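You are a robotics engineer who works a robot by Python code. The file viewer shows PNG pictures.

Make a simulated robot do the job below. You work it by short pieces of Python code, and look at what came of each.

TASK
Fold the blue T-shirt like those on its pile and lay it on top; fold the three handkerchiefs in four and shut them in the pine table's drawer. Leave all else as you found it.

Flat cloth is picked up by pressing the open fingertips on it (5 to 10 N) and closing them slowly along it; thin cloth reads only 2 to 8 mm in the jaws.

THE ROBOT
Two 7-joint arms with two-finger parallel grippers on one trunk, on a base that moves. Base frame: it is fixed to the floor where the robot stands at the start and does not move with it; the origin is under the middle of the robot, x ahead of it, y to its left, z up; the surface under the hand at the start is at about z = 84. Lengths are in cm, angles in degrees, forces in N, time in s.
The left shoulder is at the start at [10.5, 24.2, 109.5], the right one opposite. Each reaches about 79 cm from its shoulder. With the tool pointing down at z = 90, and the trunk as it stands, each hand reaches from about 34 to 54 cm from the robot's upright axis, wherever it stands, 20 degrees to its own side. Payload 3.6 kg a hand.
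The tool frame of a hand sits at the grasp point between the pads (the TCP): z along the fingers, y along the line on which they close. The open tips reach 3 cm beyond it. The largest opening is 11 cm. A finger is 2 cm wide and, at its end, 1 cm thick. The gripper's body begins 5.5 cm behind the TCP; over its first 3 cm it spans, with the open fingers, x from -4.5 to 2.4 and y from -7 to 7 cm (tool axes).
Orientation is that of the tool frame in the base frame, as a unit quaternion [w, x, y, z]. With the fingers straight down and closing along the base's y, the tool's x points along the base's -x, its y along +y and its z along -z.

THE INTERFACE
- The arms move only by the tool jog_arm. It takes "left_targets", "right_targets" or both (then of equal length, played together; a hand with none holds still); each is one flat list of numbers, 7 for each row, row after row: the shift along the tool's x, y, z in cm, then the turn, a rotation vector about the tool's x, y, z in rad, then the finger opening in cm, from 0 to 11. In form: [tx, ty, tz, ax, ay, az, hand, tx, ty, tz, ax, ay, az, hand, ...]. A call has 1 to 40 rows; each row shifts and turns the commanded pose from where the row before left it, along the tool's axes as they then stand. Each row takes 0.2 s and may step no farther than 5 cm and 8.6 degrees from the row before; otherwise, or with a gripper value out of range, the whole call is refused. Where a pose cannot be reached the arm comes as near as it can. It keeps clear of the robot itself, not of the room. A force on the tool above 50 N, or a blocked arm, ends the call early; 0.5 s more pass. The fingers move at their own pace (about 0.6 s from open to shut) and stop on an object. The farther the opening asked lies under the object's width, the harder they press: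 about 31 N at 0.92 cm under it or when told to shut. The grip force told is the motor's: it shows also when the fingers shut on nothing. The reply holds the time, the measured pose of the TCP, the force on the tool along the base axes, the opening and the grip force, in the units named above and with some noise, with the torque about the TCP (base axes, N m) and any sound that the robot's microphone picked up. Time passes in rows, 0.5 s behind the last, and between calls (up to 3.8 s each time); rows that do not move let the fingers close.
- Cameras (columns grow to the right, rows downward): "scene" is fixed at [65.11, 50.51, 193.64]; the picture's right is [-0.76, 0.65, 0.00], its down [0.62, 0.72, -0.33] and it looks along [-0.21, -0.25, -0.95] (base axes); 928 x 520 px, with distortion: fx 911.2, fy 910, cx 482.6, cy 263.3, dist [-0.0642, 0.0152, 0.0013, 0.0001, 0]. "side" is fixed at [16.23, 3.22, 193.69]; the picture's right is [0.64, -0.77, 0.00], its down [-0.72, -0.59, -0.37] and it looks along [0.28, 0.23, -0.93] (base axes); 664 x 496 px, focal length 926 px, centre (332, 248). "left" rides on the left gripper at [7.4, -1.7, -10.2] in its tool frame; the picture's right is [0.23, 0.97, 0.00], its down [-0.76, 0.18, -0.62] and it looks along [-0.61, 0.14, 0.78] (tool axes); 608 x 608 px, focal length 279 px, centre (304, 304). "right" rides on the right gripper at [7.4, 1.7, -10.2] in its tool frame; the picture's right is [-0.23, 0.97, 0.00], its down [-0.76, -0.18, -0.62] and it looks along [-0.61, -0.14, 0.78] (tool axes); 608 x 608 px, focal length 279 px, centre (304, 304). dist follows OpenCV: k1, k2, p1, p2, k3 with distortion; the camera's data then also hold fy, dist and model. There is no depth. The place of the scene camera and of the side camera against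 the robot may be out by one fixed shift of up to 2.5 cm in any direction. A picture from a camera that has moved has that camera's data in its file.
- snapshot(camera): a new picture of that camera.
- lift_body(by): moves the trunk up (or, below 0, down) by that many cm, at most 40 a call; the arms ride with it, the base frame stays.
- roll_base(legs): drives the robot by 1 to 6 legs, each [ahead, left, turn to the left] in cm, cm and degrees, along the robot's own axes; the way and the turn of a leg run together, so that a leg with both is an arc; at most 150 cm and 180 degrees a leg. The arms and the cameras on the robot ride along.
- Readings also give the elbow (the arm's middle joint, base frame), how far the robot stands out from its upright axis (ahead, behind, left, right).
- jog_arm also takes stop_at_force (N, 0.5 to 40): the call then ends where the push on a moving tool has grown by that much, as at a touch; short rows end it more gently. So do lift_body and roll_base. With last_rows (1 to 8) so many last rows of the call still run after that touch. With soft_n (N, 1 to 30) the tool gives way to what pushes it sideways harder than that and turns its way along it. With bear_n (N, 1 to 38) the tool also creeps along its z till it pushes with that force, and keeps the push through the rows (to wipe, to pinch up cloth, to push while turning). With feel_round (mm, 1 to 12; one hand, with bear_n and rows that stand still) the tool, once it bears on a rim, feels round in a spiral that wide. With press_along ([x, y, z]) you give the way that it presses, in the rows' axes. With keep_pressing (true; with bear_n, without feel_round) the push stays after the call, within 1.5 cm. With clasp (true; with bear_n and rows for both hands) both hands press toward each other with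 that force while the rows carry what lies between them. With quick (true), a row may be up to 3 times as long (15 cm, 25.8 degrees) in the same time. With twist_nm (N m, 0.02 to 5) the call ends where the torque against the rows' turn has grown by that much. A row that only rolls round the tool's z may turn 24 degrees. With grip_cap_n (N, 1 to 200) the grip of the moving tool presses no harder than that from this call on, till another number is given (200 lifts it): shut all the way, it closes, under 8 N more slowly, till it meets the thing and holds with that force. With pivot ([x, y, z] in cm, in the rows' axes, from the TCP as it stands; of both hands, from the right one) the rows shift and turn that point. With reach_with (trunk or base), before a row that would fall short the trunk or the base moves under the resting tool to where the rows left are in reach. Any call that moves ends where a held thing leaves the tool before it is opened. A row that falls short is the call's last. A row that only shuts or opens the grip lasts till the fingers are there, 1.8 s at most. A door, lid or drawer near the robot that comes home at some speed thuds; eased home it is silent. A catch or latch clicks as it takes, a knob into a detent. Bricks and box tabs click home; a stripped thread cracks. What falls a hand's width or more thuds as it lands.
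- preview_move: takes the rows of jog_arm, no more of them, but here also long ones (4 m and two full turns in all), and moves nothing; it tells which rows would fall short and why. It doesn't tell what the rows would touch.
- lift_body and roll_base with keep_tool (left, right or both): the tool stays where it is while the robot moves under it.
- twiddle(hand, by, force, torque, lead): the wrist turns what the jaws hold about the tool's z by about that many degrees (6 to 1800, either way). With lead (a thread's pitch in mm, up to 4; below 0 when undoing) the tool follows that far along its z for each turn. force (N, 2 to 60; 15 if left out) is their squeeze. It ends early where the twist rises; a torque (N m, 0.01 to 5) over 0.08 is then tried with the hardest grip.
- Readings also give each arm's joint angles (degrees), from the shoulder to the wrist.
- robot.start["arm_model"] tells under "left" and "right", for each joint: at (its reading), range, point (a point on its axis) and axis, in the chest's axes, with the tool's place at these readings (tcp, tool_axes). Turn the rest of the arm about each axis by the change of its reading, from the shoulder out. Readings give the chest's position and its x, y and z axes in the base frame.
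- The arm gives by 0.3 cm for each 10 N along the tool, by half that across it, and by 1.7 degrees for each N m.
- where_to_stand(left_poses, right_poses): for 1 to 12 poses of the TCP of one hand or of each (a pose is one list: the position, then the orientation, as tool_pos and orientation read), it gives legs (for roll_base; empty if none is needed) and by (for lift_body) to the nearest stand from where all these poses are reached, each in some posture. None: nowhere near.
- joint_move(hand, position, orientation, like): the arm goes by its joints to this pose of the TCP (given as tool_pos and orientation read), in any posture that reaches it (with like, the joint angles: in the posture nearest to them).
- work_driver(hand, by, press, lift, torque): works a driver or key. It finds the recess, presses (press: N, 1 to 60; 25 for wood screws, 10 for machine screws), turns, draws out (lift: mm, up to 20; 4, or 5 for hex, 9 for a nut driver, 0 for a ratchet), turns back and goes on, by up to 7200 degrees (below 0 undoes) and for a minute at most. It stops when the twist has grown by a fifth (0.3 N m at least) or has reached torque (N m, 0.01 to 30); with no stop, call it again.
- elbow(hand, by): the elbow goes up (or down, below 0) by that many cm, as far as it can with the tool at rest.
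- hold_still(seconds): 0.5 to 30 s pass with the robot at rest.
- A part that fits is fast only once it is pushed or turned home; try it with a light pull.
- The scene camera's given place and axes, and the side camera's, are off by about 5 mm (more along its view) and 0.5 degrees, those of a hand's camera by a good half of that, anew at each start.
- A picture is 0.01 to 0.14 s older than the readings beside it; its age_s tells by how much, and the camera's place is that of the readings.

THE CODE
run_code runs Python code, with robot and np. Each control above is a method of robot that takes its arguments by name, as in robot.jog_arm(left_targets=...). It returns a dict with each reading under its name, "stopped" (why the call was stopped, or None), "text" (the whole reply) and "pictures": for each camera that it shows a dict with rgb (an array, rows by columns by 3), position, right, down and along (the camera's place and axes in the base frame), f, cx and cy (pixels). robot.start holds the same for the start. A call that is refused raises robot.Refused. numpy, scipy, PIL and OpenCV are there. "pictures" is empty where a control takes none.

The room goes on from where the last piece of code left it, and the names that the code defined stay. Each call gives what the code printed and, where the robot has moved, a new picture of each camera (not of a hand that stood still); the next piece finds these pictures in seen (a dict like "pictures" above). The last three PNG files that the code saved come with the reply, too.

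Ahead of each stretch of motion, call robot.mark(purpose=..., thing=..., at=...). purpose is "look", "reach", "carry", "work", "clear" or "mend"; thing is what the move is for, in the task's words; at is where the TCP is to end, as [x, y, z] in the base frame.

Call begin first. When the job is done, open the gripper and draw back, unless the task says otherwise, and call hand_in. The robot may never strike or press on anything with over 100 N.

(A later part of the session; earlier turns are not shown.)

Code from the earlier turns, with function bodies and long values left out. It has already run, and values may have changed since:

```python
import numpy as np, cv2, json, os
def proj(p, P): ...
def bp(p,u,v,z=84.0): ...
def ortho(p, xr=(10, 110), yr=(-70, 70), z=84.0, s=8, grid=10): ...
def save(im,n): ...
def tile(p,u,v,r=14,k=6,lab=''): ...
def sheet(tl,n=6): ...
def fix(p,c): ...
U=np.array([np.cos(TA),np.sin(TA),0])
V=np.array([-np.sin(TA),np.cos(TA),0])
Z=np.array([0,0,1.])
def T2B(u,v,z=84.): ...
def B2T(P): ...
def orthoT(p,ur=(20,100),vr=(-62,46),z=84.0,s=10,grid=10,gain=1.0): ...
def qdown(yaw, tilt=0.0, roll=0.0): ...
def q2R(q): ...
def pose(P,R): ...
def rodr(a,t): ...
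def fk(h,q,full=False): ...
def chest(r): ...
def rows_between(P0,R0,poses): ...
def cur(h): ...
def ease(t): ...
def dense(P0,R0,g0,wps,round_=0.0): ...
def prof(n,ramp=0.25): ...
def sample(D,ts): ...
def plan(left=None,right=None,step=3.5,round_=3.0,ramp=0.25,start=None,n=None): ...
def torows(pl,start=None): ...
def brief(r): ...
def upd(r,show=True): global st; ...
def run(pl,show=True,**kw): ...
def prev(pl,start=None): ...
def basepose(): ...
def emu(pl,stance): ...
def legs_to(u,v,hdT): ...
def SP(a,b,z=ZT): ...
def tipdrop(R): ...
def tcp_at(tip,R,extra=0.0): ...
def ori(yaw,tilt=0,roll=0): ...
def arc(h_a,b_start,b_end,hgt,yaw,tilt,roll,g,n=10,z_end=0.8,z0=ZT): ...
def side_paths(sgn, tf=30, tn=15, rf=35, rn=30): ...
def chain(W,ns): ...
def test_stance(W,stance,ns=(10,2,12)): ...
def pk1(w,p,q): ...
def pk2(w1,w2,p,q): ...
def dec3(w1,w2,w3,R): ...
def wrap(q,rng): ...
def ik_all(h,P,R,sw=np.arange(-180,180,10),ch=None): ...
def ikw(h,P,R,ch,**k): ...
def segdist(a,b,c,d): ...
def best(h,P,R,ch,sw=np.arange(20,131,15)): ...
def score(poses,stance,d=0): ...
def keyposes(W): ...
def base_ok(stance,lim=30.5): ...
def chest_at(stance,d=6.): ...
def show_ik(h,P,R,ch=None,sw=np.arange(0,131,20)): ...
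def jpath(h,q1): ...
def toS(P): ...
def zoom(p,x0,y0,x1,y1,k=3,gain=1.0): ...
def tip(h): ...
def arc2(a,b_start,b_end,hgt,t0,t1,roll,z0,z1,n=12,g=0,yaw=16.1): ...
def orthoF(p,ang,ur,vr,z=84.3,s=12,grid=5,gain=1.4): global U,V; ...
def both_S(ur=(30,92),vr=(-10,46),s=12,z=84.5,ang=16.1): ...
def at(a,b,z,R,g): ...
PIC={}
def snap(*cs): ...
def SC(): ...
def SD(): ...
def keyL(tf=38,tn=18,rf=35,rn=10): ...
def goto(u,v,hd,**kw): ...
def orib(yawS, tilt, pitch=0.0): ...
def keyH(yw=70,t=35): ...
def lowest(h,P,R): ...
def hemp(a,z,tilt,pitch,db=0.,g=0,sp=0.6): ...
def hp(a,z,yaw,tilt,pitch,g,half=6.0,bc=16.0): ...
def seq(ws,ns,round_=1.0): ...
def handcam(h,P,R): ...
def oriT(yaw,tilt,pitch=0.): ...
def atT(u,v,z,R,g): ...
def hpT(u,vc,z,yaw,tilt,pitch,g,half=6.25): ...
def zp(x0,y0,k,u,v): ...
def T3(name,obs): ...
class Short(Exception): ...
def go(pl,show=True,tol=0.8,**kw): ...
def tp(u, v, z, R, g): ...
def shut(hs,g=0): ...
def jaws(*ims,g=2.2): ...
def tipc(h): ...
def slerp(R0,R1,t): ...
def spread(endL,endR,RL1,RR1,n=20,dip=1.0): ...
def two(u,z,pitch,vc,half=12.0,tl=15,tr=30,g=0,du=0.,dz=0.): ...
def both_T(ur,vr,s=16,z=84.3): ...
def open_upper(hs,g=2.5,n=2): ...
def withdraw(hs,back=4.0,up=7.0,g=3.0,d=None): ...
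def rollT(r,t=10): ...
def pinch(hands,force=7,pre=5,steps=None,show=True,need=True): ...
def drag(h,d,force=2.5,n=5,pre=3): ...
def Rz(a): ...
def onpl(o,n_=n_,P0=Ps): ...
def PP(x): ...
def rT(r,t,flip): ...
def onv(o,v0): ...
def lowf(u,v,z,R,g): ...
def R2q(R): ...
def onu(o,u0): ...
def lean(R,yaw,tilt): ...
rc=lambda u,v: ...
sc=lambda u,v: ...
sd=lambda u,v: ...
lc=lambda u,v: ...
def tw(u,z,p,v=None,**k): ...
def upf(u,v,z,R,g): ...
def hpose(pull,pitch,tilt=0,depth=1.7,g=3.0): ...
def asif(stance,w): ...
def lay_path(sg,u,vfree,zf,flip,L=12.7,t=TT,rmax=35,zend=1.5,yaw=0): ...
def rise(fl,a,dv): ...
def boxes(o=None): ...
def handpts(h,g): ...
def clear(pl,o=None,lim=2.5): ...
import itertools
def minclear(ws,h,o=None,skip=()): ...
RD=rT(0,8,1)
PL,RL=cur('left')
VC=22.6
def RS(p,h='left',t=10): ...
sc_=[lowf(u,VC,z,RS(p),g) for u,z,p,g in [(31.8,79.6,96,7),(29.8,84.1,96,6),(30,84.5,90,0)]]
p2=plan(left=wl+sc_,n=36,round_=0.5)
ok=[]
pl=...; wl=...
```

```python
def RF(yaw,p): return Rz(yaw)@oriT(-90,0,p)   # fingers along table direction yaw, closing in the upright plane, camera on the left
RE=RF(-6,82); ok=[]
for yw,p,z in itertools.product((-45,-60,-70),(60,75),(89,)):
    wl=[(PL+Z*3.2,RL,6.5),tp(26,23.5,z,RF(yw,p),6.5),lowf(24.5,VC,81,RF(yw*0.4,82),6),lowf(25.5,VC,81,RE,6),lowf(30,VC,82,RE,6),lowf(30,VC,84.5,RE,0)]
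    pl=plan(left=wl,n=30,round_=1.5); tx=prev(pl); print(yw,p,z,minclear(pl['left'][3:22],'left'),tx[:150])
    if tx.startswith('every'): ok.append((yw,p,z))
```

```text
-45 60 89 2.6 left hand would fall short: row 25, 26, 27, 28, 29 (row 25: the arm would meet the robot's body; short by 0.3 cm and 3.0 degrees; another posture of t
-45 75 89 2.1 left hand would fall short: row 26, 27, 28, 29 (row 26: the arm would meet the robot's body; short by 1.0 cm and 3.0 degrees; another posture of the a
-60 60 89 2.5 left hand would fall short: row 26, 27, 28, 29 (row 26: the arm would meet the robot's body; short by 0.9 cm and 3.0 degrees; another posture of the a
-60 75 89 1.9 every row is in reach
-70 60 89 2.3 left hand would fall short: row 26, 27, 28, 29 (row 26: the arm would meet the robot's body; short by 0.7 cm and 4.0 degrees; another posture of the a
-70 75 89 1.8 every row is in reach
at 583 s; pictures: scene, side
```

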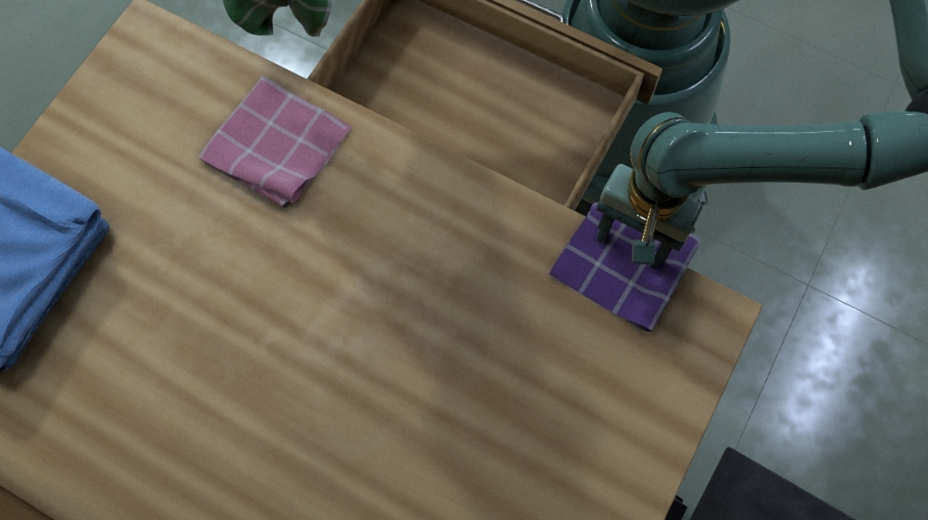

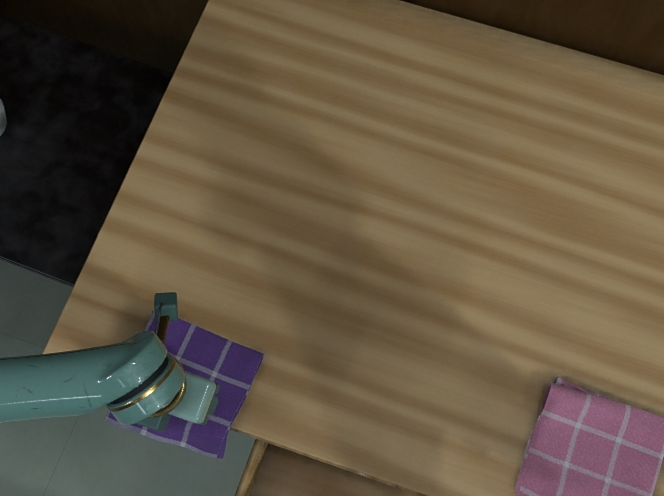

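```python
def layS(sg,u,vfree,zf,R0f,L=11.6,rmax=48,zend=1.6):
    """hanging square, bottom edge ends at vfree on side sg; R0f(r) gives orientation"""
    return [tp(u,vfree-sg*s,zf+z,R0f(sg*r),0) for s,z,r in [(-1.5,L+3.0,5),(0.8,L-0.6,10),(5.0,L-3.2,22),(9.0,L*0.45,36),(L-0.3,zend+0.8,rmax)]]
SH=11
for yw,p in [(-60,75),(-70,75),(-65,80)]:
    wl=[(PL+Z*3.2,RL,6.5),tp(25,23.5,89,RF(yw,p),6.5),lowf(24.2,VC,81,RF(yw*0.4,82),6),lowf(25.5,VC,81,RE,6),lowf(30,VC,82,RE,6),lowf(30,VC,84.5,RE,0)]
    p1=plan(left=wl,n=20,round_=1.5)
    w2=[tp(30,VC,90,RF(-15,62),0),tp(28,19,99,RF(-45,30),0),tp(21,-10+SH,97,rT(-5,12,1),0)]+layS(-1,19.5,-24+SH,74.6,lambda r:rT(r,12,1))
    p2=plan(left=w2,n=20,round_=1.5,start={'left':wl[-1]})
    print(yw,p,prev({'left':p1['left']+p2['left']})[:250])
```

```text
-60 75 every row is in reach
-70 75 every row is in reach
-65 80 every row is in reach
at 583 s; pictures: scene, side
```

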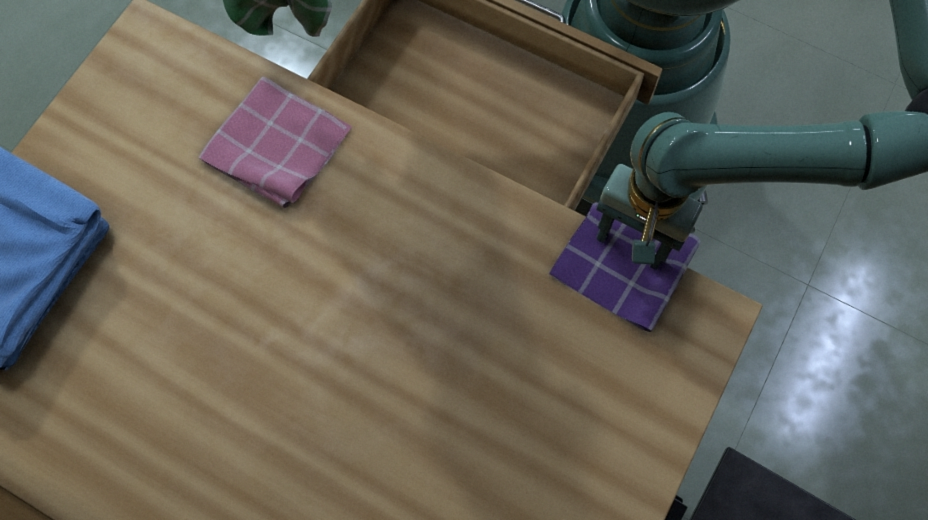

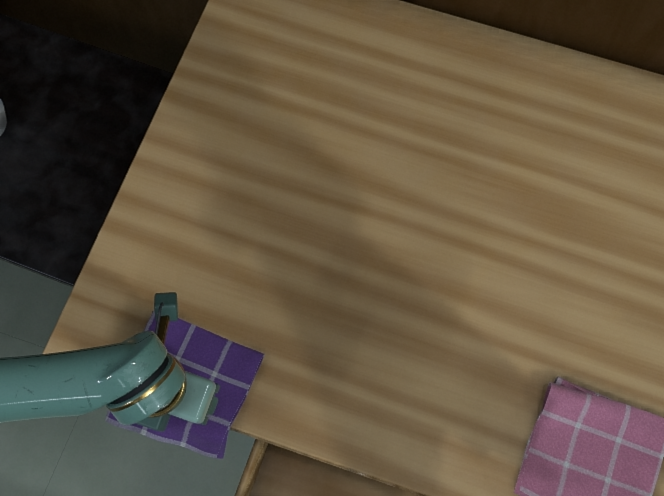

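```python
RE=RF(-5,84)
wl=[(PL+Z*3.2,RL,6.5),tp(25,23.5,89,RF(-68,77),6.5),lowf(24.2,VC,80.6,RF(-27,82),6.5),lowf(25.6,VC,80.2,RE,6.5)]
pl=plan(left=wl,n=24,round_=1.5); clear(pl)
robot.mark(purpose='reach',thing='purple handkerchief',at=[float(x) for x in lowf(30,VC,84.5,RE,0)[0]])
go(pl); snap('scene','side','left'); both_T((22,50),(8,34),22); save(zoom(PIC['left'],130,60,480,380,3,2.6),'o2.png')
```

```text
left {('fing', 'slab'): (1.3, 0)}
stopped=None t=588.1
 l T[23.   22.88 83.72] F[-1.0, 0.3, -1.7] gap 6.52 grip 0.0 elbT [-19.  41.  85.] q [-8, 24, -29, 126, -47, -40, -13]
 r T[ 25.23 -32.74 118.86] F[0.1, 0.0, 0.0] gap 0.98 grip 30.1 elbT [  0. -47. 118.] q [114, 70, -62, 97, 160, -140, 90]
at 588 s; pictures: scene, left, side, o1.png, o2.png
```

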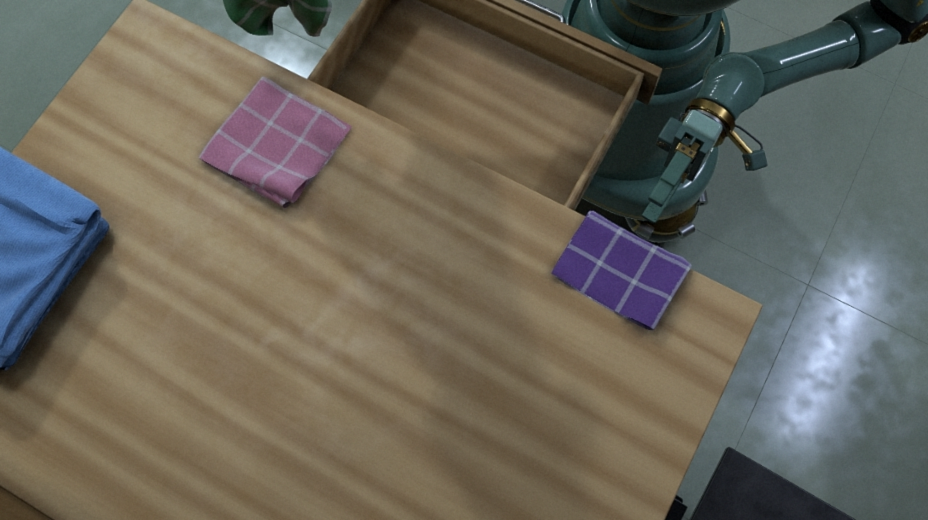

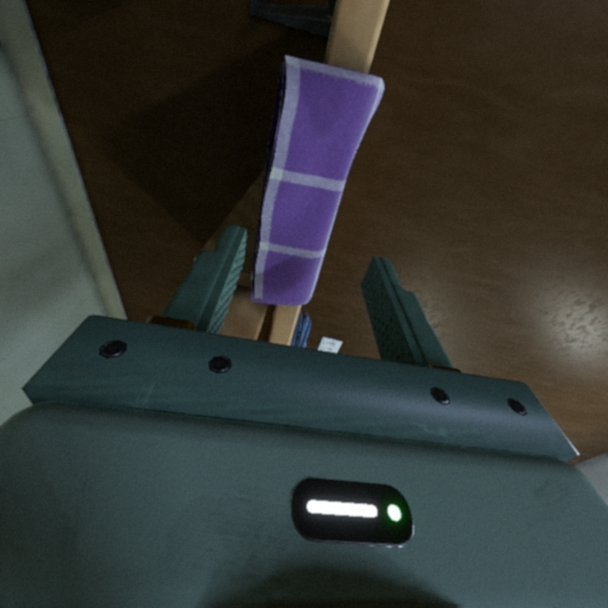

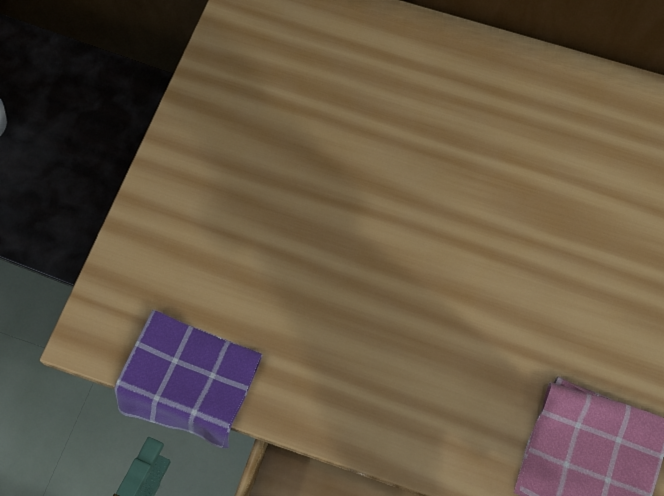

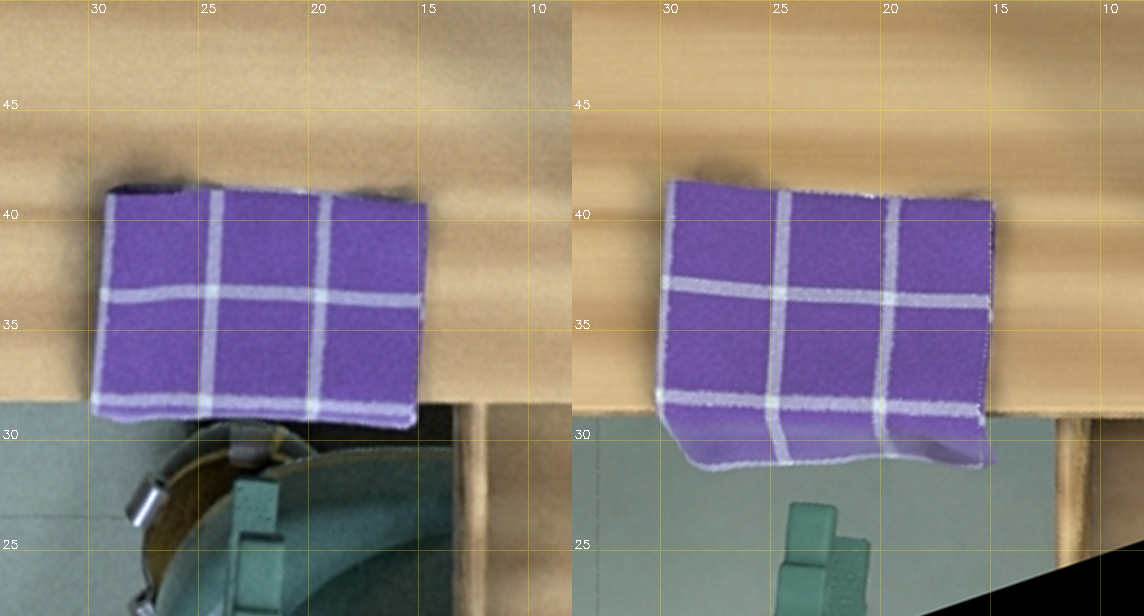

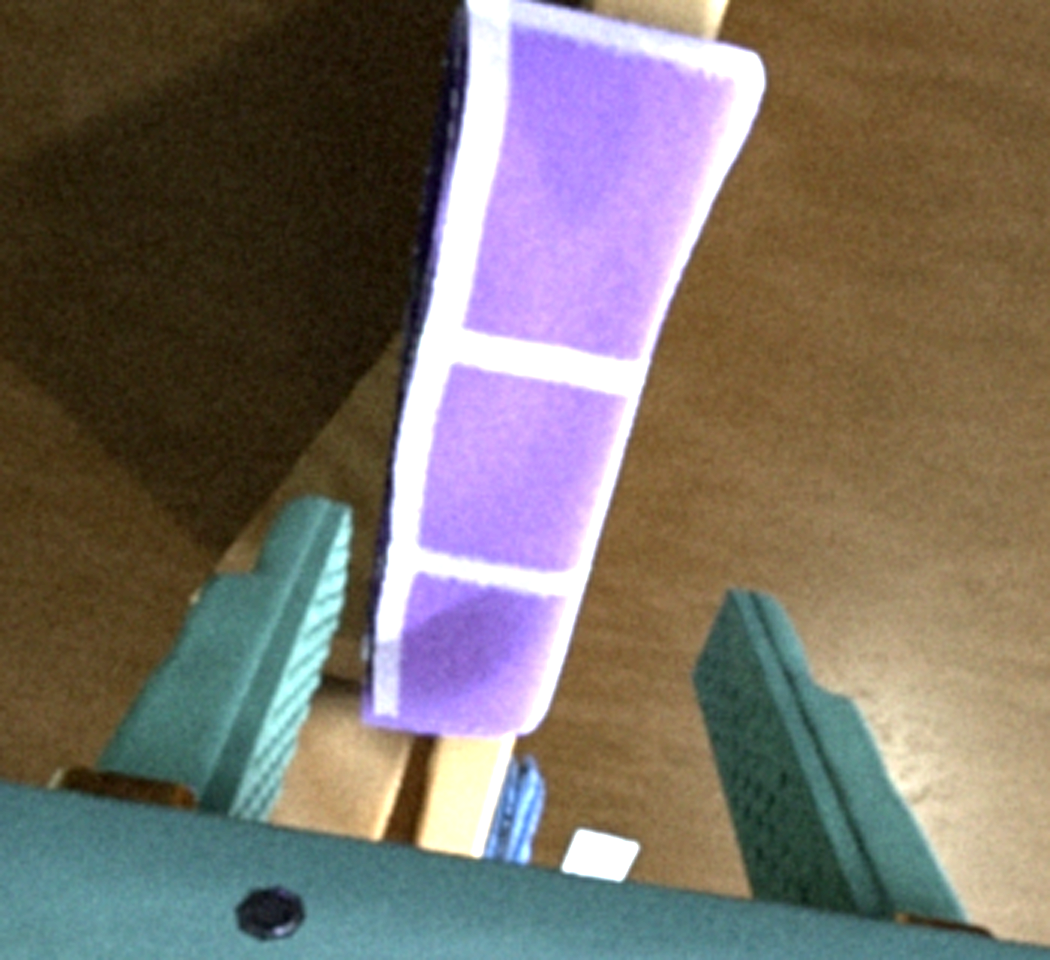

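```python
p=PIC['left']; lc=lambda u,v:(p,)+zp(130,60,3,u,v)
sdT=lambda u,v:(SD(),)+tuple(proj(SD(),T2B(u,v,84.3)))
T3('edge l1',[lc(425,342),sdT(28.9,24.4)]); T3('edge l2',[lc(392,556),sdT(29.3,19.6)]); T3('corner',[lc(470,0),sdT(28.7,27.9)]); T3('top l1',[lc(648,376),sdT(30.6,24.9)])
for nm,px in [('slab bot',(331,40)),('slab top',(380,40)),('slab bot2',(270,330)),('slab top2',(296,330))]: print(nm,onu((p,)+px,31.1).round(2))
print('under',onu(lc(405,335),31.0).round(2),onu(lc(372,550),31.0).round(2))
save(zoom(p,235,40,335,320,4,3.2),'o2.png')
P,R=cur('left'); y=R[:,1]*np.sign(R[2,1]); print('lower tip',B2T(P+3*R[:,2]-y*3.26))
```

```text
edge l1 [29.4 25.4 80.4] [0.05 0.05]
edge l2 [29.8 20.4 80.2] [0.02 0.02]
corner [29.3 29.7 80.2] [0.67 0.67]
top l1 [30.7 25.2 84.6] [0.36 0.36]
slab bot [31.1  31.42 82.05]
slab top [31.1  31.9  84.23]
slab bot2 [31.1  10.57 81.97]
slab top2 [31.1  11.47 84.38]
under [31.   24.92 79.71] [31.   19.72 79.51]
lower tip [25.59564814 22.67323228 80.13222299]
at 588 s; pictures: o2.png
```

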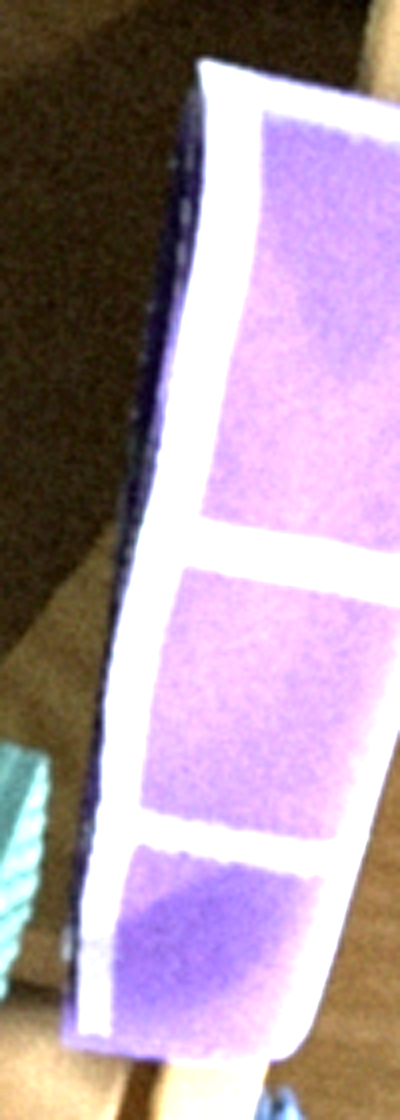

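```python
RE=RF(-4,90); VC=22.7
def scoop_rows(v,R,dz=0.,ue=31.1,g=7.6):
    pts=[(27.0,78.8),(29.2,78.6),(31.3,78.6),(33.0,78.7),(33.2,79.4),(32.6,79.9),(31.8,80.4),(31.05,81.0),(30.4,81.7),(29.95,82.5),(29.75,83.3),(29.75,84.0)]
    return [lowf(u-31.1+ue,v,z+dz,R,g if i<9 else g-(i-8)*0.7) for i,(u,z) in enumerate(pts)]
rows=scoop_rows(VC,RE); P,R=cur('left')
rows[0]=lowf(27.0,VC,79.0,slerp(R,RE,0.6),7.6)
pl={'left':rows}; clear(pl)
r=go(pl,stop_at_force=5); snap('scene','side','left'); both_T((22,50),(8,34),22); save(zoom(PIC['left'],130,30,480,380,3,2.2),'o2.png')
```

```text
left {('fing', 'slab'): (0.5, 7)}
stopped=None t=593.9
 l T[26.73 22.85 86.71] F[-1.2, 0.3, -1.9] gap 5.52 grip 0.0 elbT [-16.  40.  84.] q [-2, 21, -27, 123, -51, -37, -11]
 r T[ 25.23 -32.74 118.86] F[0.1, -0.2, -0.1] gap 0.98 grip 30.5 elbT [  0. -47. 118.] q [114, 70, -62, 97, 160, -140, 90]
at 594 s; pictures: scene, left, side, o1.png, o2.png
```

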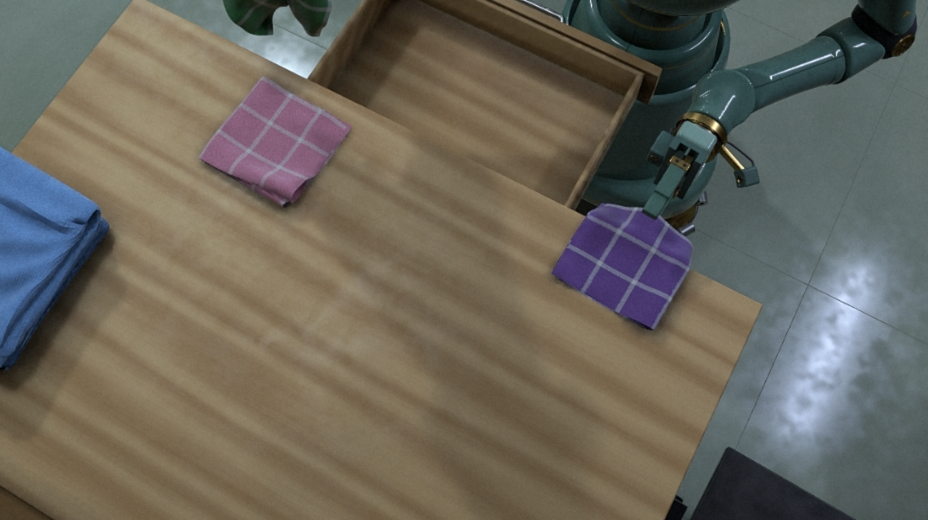

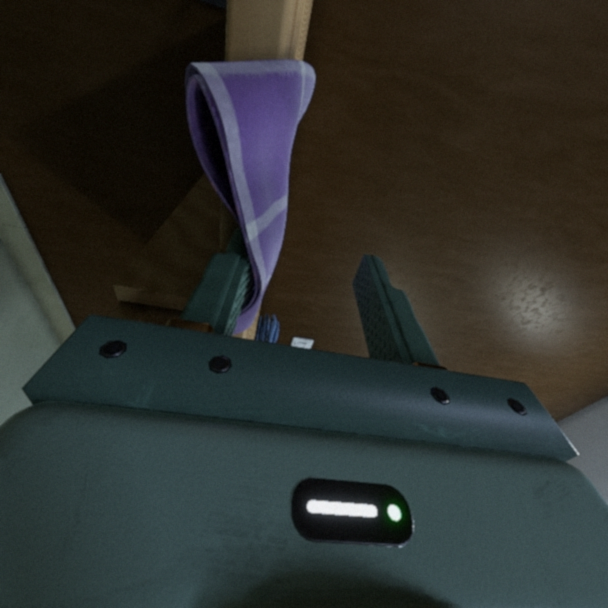

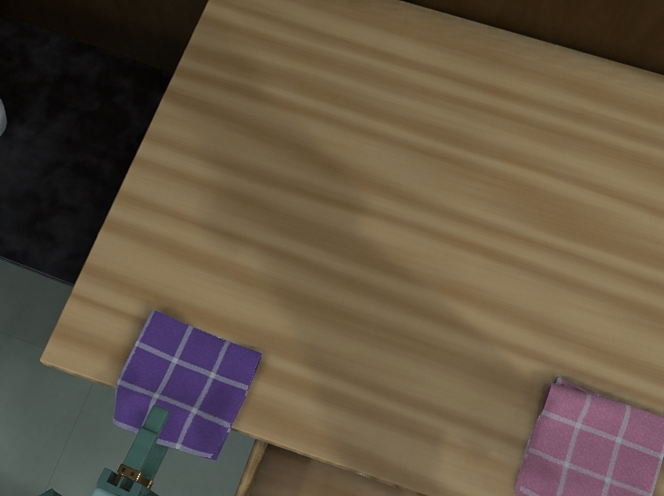

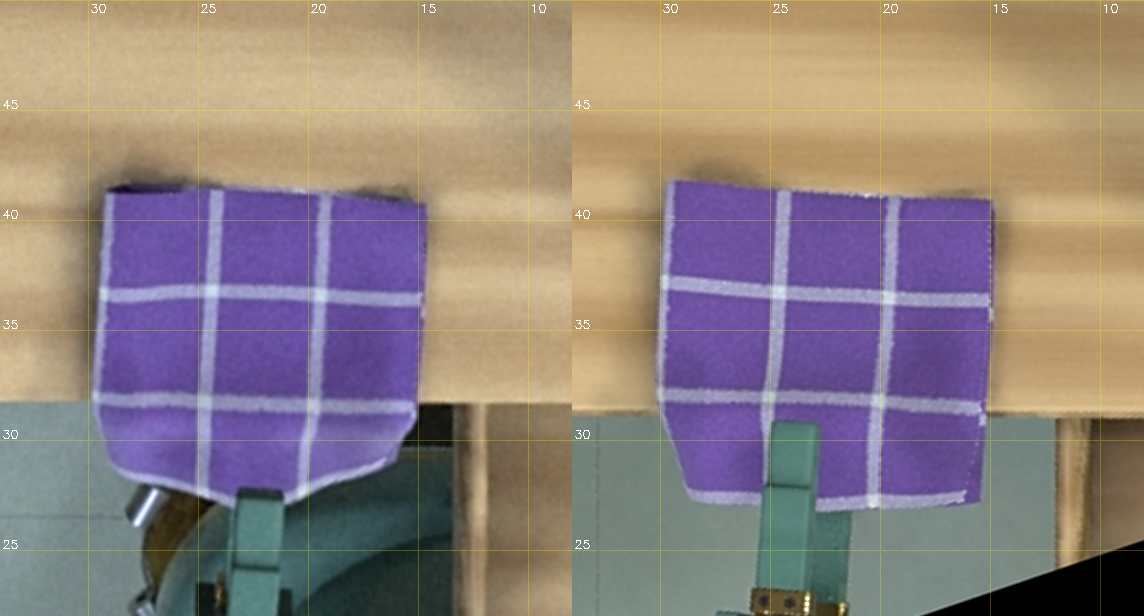

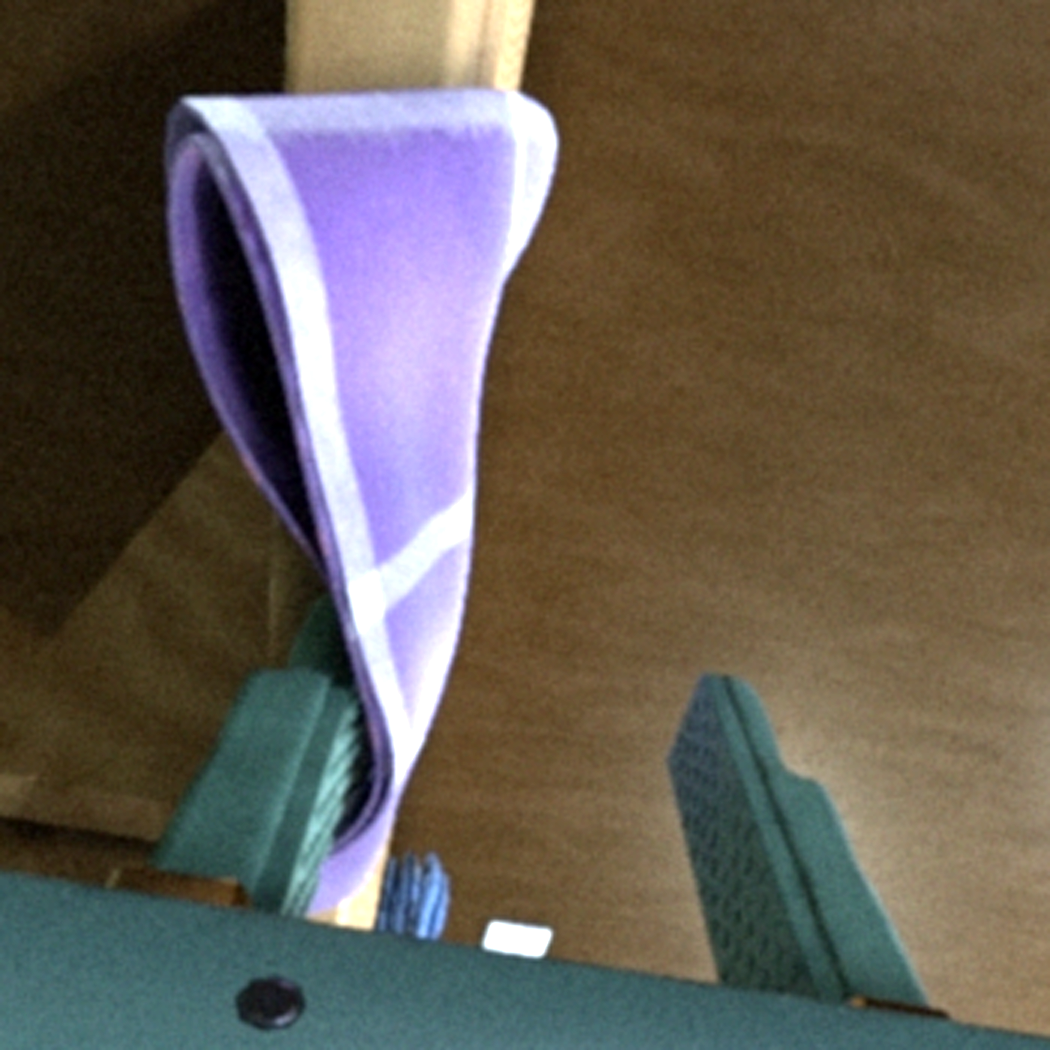

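```python
pl={'left':[lowf(u,VC,z,RE,g) for u,z,g in [(29.85,84.2,4.0),(29.95,84.35,2.6),(30.0,84.45,1.3),(30.0,84.9,0)]]}
go(pl,show=False); r=shut(['left'])
if r['left_finger_gap']<0.2: raise Short('thin')
snap('left'); im1=zoom(PIC['left'],160,30,420,380,2.4,2.0)
robot.mark(purpose='carry',thing='purple handkerchief',at=[float(x) for x in layS(-1,19.5,-24,74.6,lambda r:rT(r,12,1))[-1][0]])
w2=[tp(30.5,VC,89.5,RF(-10,64),0),tp(31.5,21.5,96,RF(-35,35),0),tp(29,15,100,RF(-65,14),0),tp(22,0,98,rT(-5,12,1),0)]
r=go(plan(left=w2,n=20,round_=2.5)); snap('scene','side','left','right')
save(np.hstack([im1,zoom(PIC['left'],160,30,420,380,2.4,2.0)]),'o1.png'); save(zoom(SC(),430,0,640,200,4,2.2),'o2.png')
```

```text
stopped=None t=595.4
 l T[27.   22.92 84.95] F[-0.9, 0.2, -1.3] gap 0.31 grip 30.8 elbT [-17.  40.  84.] q [-2, 20, -27, 119, -57, -35, -6]
 r T[ 25.23 -32.74 118.86] F[0.1, 0.0, -0.3] gap 0.98 grip 30.3 elbT [  0. -47. 118.] q [114, 70, -61, 97, 160, -140, 90]
stopped=None t=599.8
 l T[ 21.32   0.26 100.82] F[-0.8, 0.1, -0.8] gap 0.31 grip 31.0 elbT [ 19.  29. 109.] q [90, 2, -69, 105, 125, -140, -31]
 r T[ 25.23 -32.76 118.85] F[0.3, -0.6, -0.4] gap 0.98 grip 30.9 elbT [  0. -47. 118.] q [114, 70, -61, 97, 160, -140, 90]
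at 601 s; pictures: scene, left, side, o1.png, o2.png
```

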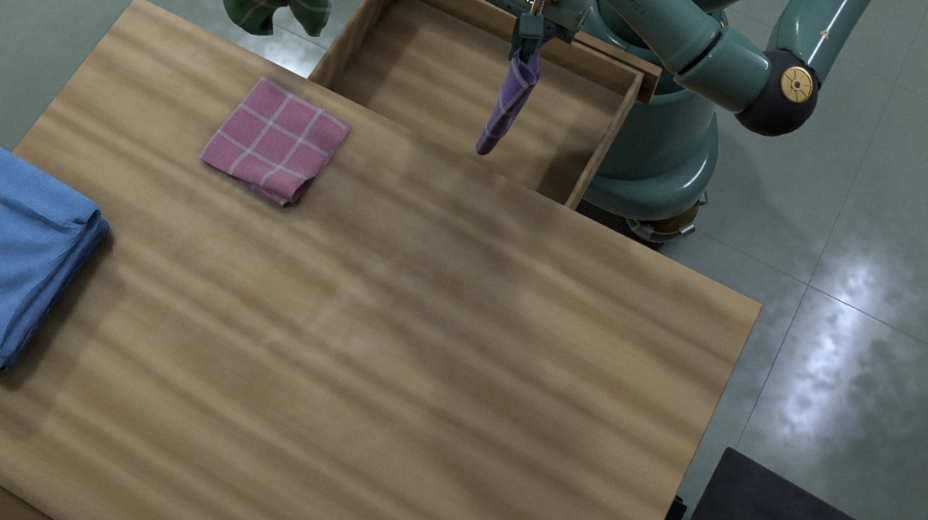

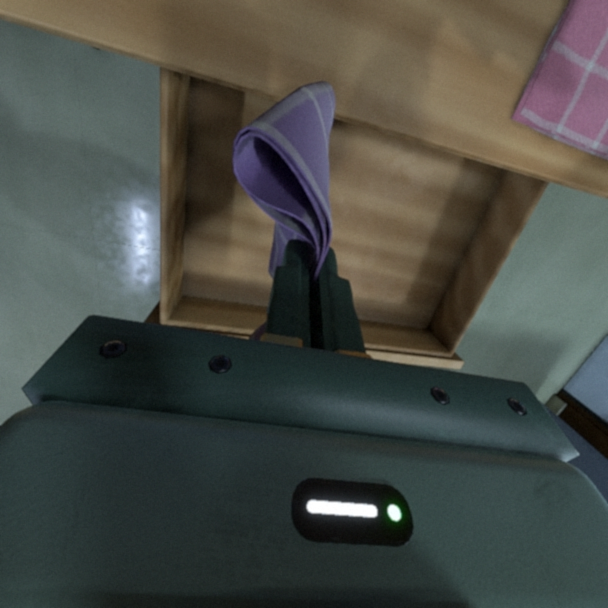

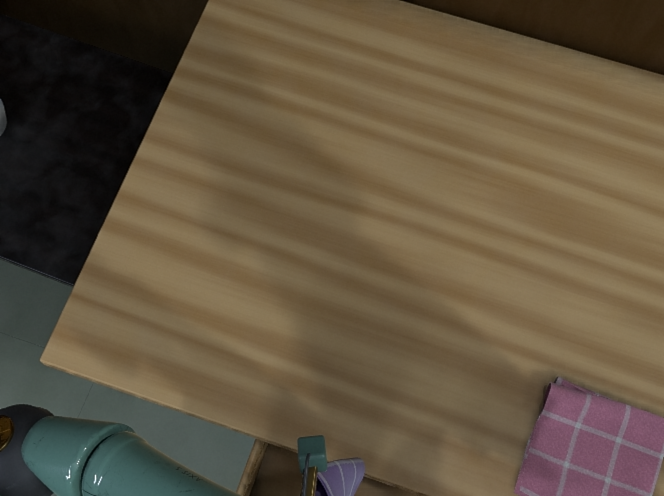

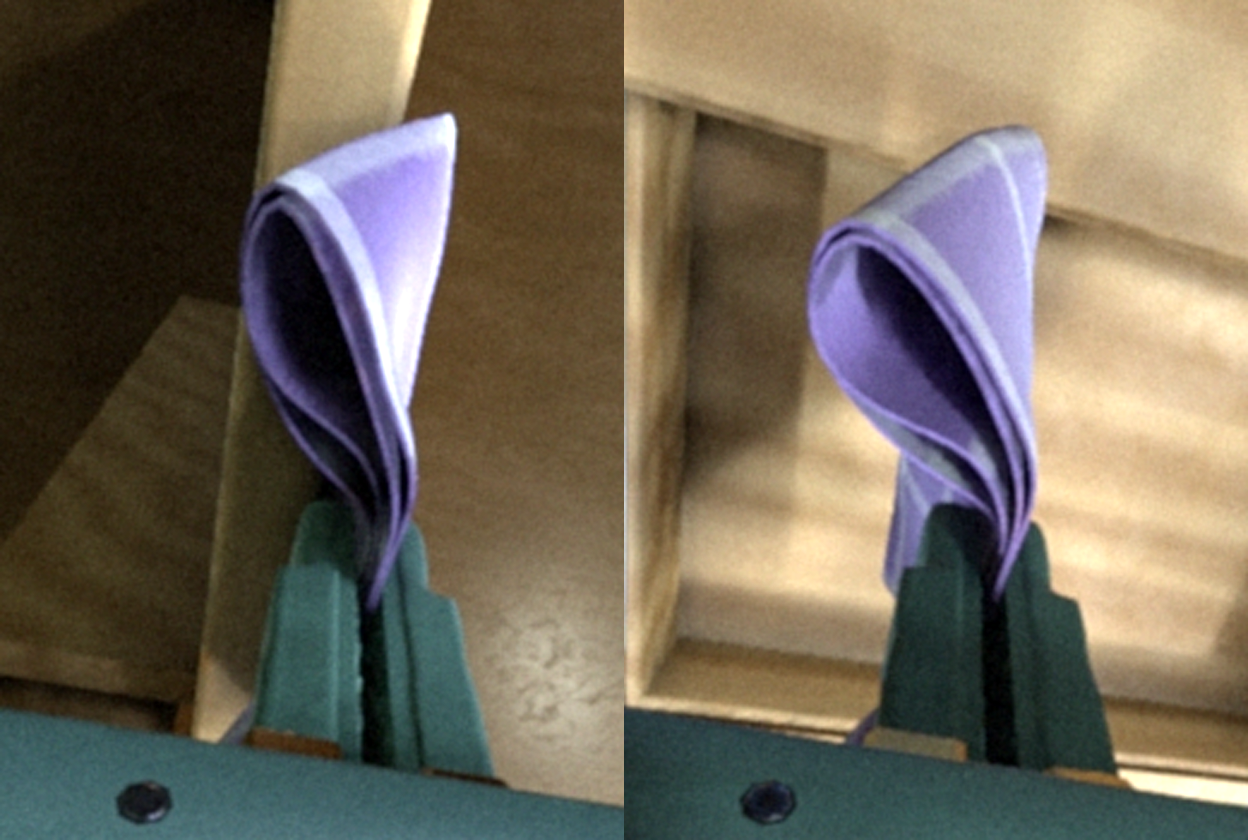

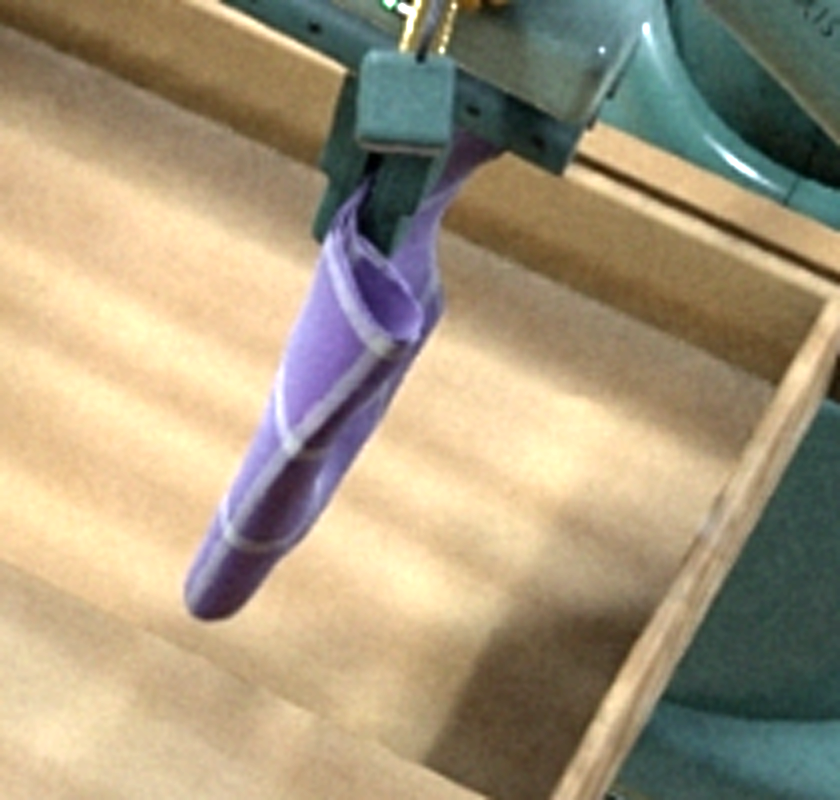

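```python
STN=(-22.3,-6,0)
ws=layS(-1,19.3,-24.2,74.5,lambda r:rT(r,12,1)); 
pa=plan(left=[asif(STN,w) for w in ws],n=20,round_=2); t=prev(pa); print(t[:200]); clear({'left':ws})
if not t.startswith('every'): raise Short('no')
robot.mark(purpose='carry',thing='purple handkerchief',at=[float(x) for x in ws[-1][0]])
r=goto(*STN); print(brief(r))
pl=plan(left=[tp(20,-23,93.5,rT(-4,12,1),0)]+ws[:4],n=20,round_=2); clear(pl)
r=go(pl); snap('scene','side','left','right'); save(zoom(SC(),300,0,560,200,4,2.2),'o2.png'); save(zoom(PIC['left'],130,30,560,380,2.4,2.2),'o1.png')
```

```text
every row is in reach
left {('fing', 'floor'): (1.7, 4), ('body', 'floor'): (2.3, 4)}
base [-22.1  -6.3   0. ] 0.4 None
stopped=None t=602.5
 l T[ 20.41 -11.68 100.86] F[-0.5, 0.0, -0.9] gap 0.31 grip 31.3 elbT [ 18.  17. 109.] q [90, 2, -69, 105, 125, -140, -31]
 r T[ 24.49 -44.67 118.88] F[0.2, 0.1, -0.3] gap 0.98 grip 30.6 elbT [ -0. -59. 118.] q [114, 70, -62, 96, 160, -140, 90]
left {}
stopped=None t=607.3
 l T[ 18.69 -13.52  82.11] F[-2.0, -1.0, -0.9] gap 0.31 grip 31.2 elbT [ 6. 24. 90.] q [49, 16, -67, 112, 63, -85, -74]
 r T[ 24.47 -44.78 118.86] F[0.3, 0.1, 0.0] gap 0.98 grip 30.6 elbT [ -0. -59. 118.] q [114, 70, -62, 96, 160, -140, 90]
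at 607 s; pictures: scene, right, left, side, o2.png, o1.png
```

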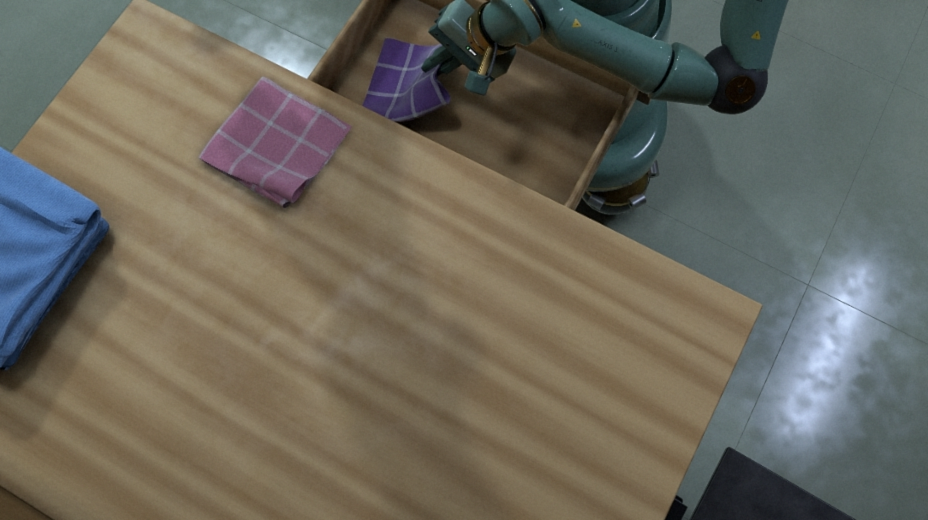

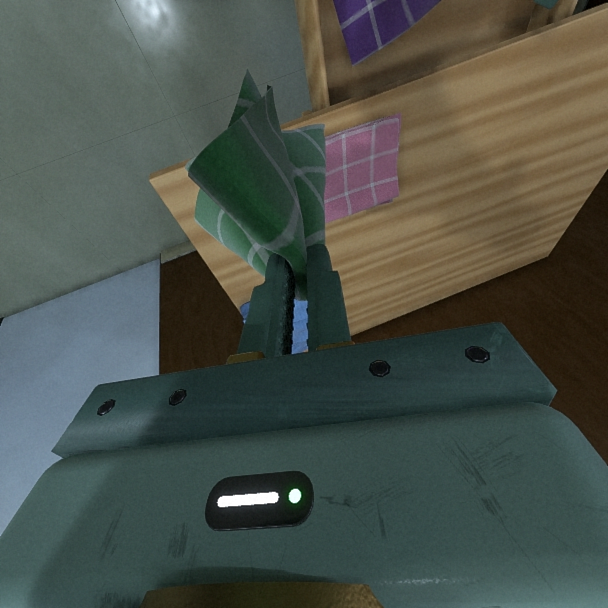

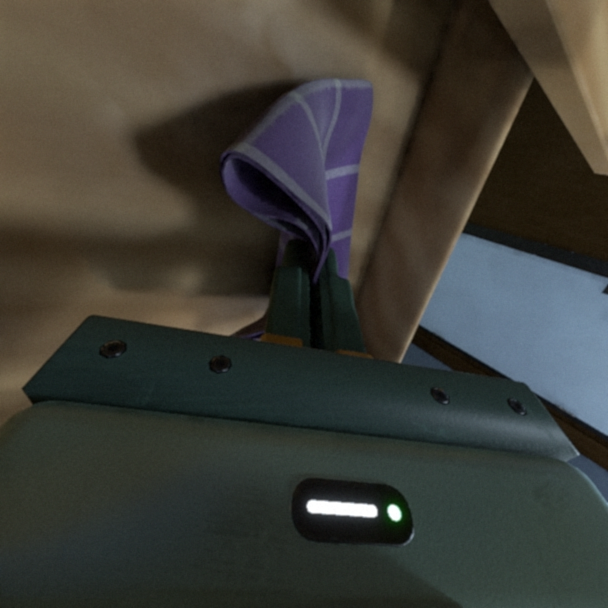

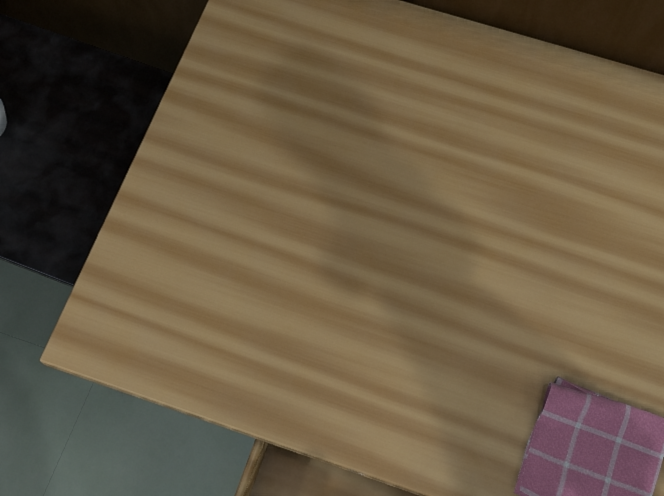

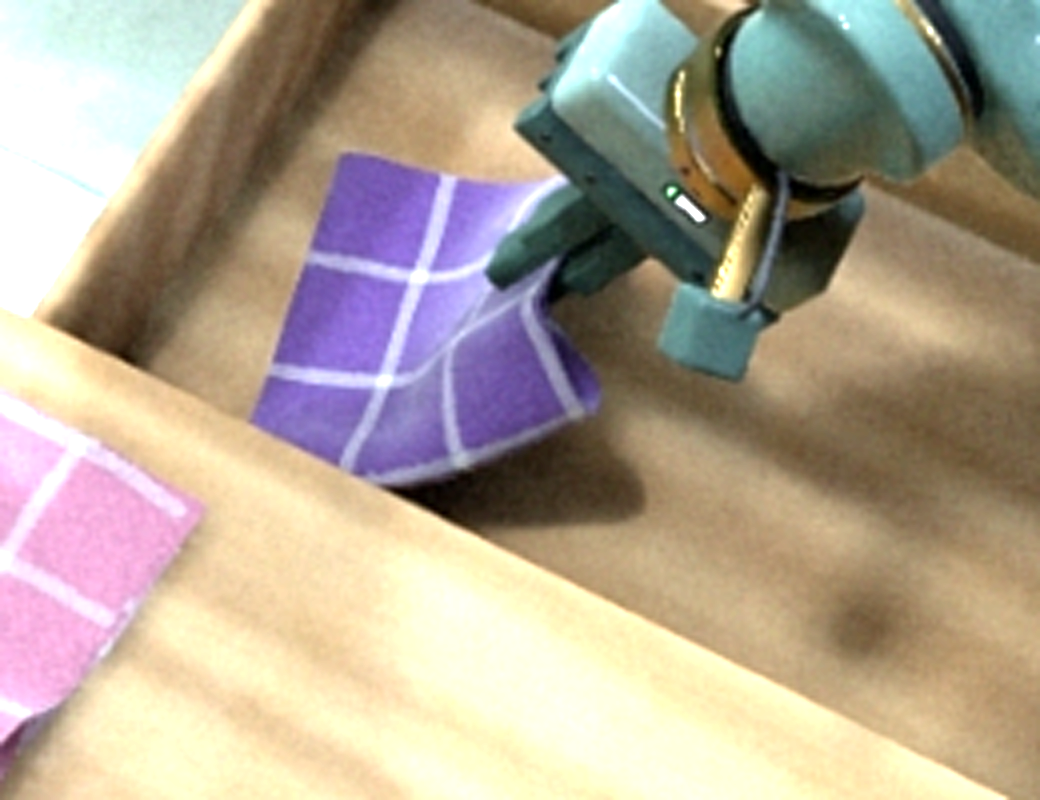

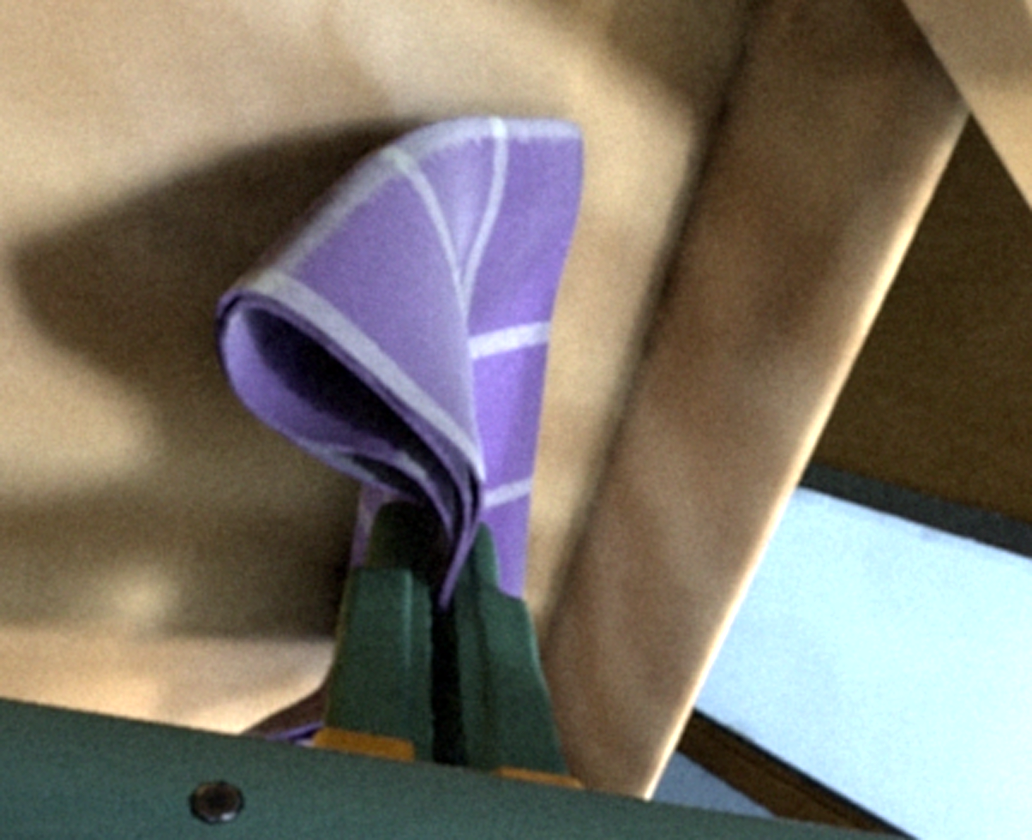

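```python
sc=lambda u,v:(SC(),)+zp(300,0,4,u,v); lc=lambda u,v:(PIC['left'],)+zp(130,30,2.4,u,v)
T3('e1',[sc(271,372),lc(548,333)]); T3('e2',[sc(311,258),lc(529,490)]); T3('corner',[sc(252,424),lc(581,128)])
T3('right cam corner',[(PIC['right'],352,64),lc(581,128)])
print('wall foot',[B2T(bp(*lc(625,400),z)).round(1).tolist() for z in (73.5,74,74.5)])
print(B2T(tipc('left')))
show_ik('left',*ws[-1][:2],sw=np.arange(80,141,15))
```

```text
e1 [ 24.8 -23.4  74. ] [0.3 0.3]
e2 [ 19.9 -24.5  74.2] [0.39 0.39]
corner [ 28.8 -21.2  76.2] [0.69 0.69]
right cam corner [ 29.6 -22.6  74. ] [0.17 0.17]
wall foot [[23.1, -29.7, 73.5], [23.1, -29.0, 74.0], [23.2, -28.3, 74.5]]
[ 19.32026709 -15.2197086   79.72220562]
  left 80 [81, 27, -112, 111, 34, -30, -48] m 33 elb [ 14.  30. 103.]
  left 80 [81, 27, -112, 111, -162, 30, 116] m 2 elb [ 14.  30. 103.]
  left 95 [68, 30, -97, 111, 47, -38, -68] m 33 elb [11. 31. 98.]
  left 95 [68, 30, -97, 111, -152, 38, 92] m 12 elb [11. 31. 98.]
  left 110 [55, 29, -81, 111, 55, -48, -82] m 33 elb [ 7. 31. 93.]
  left 110 [55, 29, -81, 111, -150, 48, 73] m 14 elb [ 7. 31. 93.]
  left 125 [42, 26, -66, 111, 60, -59, -92] m 33 elb [ 3. 29. 89.]
  left 125 [42, 26, -66, 111, -152, 59, 57] m 12 elb [ 3. 29. 89.]
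  left 140 [31, 20, -52, 111, 62, -69, -100] m 33 elb [-2. 26. 86.]
  left 140 [31, 20, -52, 111, -156, 69, 42] m 8 elb [-2. 26. 86.]
at 607 s; pictures: none, as the robot has not moved
```

```python
RE2=rT(-47,8,1)
pl=plan(left=[tp(20.2,-13.2,77.6,rT(-43,9,1),0),tp(20.5,-12.3,76.1,RE2,0)],n=5,round_=1); clear(pl)
r=go(pl,stop_at_force=5); snap('scene','left','right'); save(zoom(SC(),300,0,560,200,4,2.2),'o2.png'); save(zoom(PIC['left'],100,0,560,380,2.4,2.4),'o1.png')
```

```text
left {('fing', 'floor'): (1.0, 4), ('body', 'floor'): (2.0, 4)}
stopped=None t=610.0
 l T[ 20.22 -10.15  78.13] F[-2.3, -1.2, -0.9] gap 0.31 grip 30.5 elbT [ 3. 29. 89.] q [43, 25, -63, 106, 70, -60, -101]
 r T[ 24.47 -44.78 118.86] F[0.4, -0.2, -0.1] gap 0.98 grip 31.1 elbT [ -0. -59. 118.] q [114, 70, -62, 96, 160, -140, 90]
at 610 s; pictures: scene, left, side, o2.png, o1.png
```

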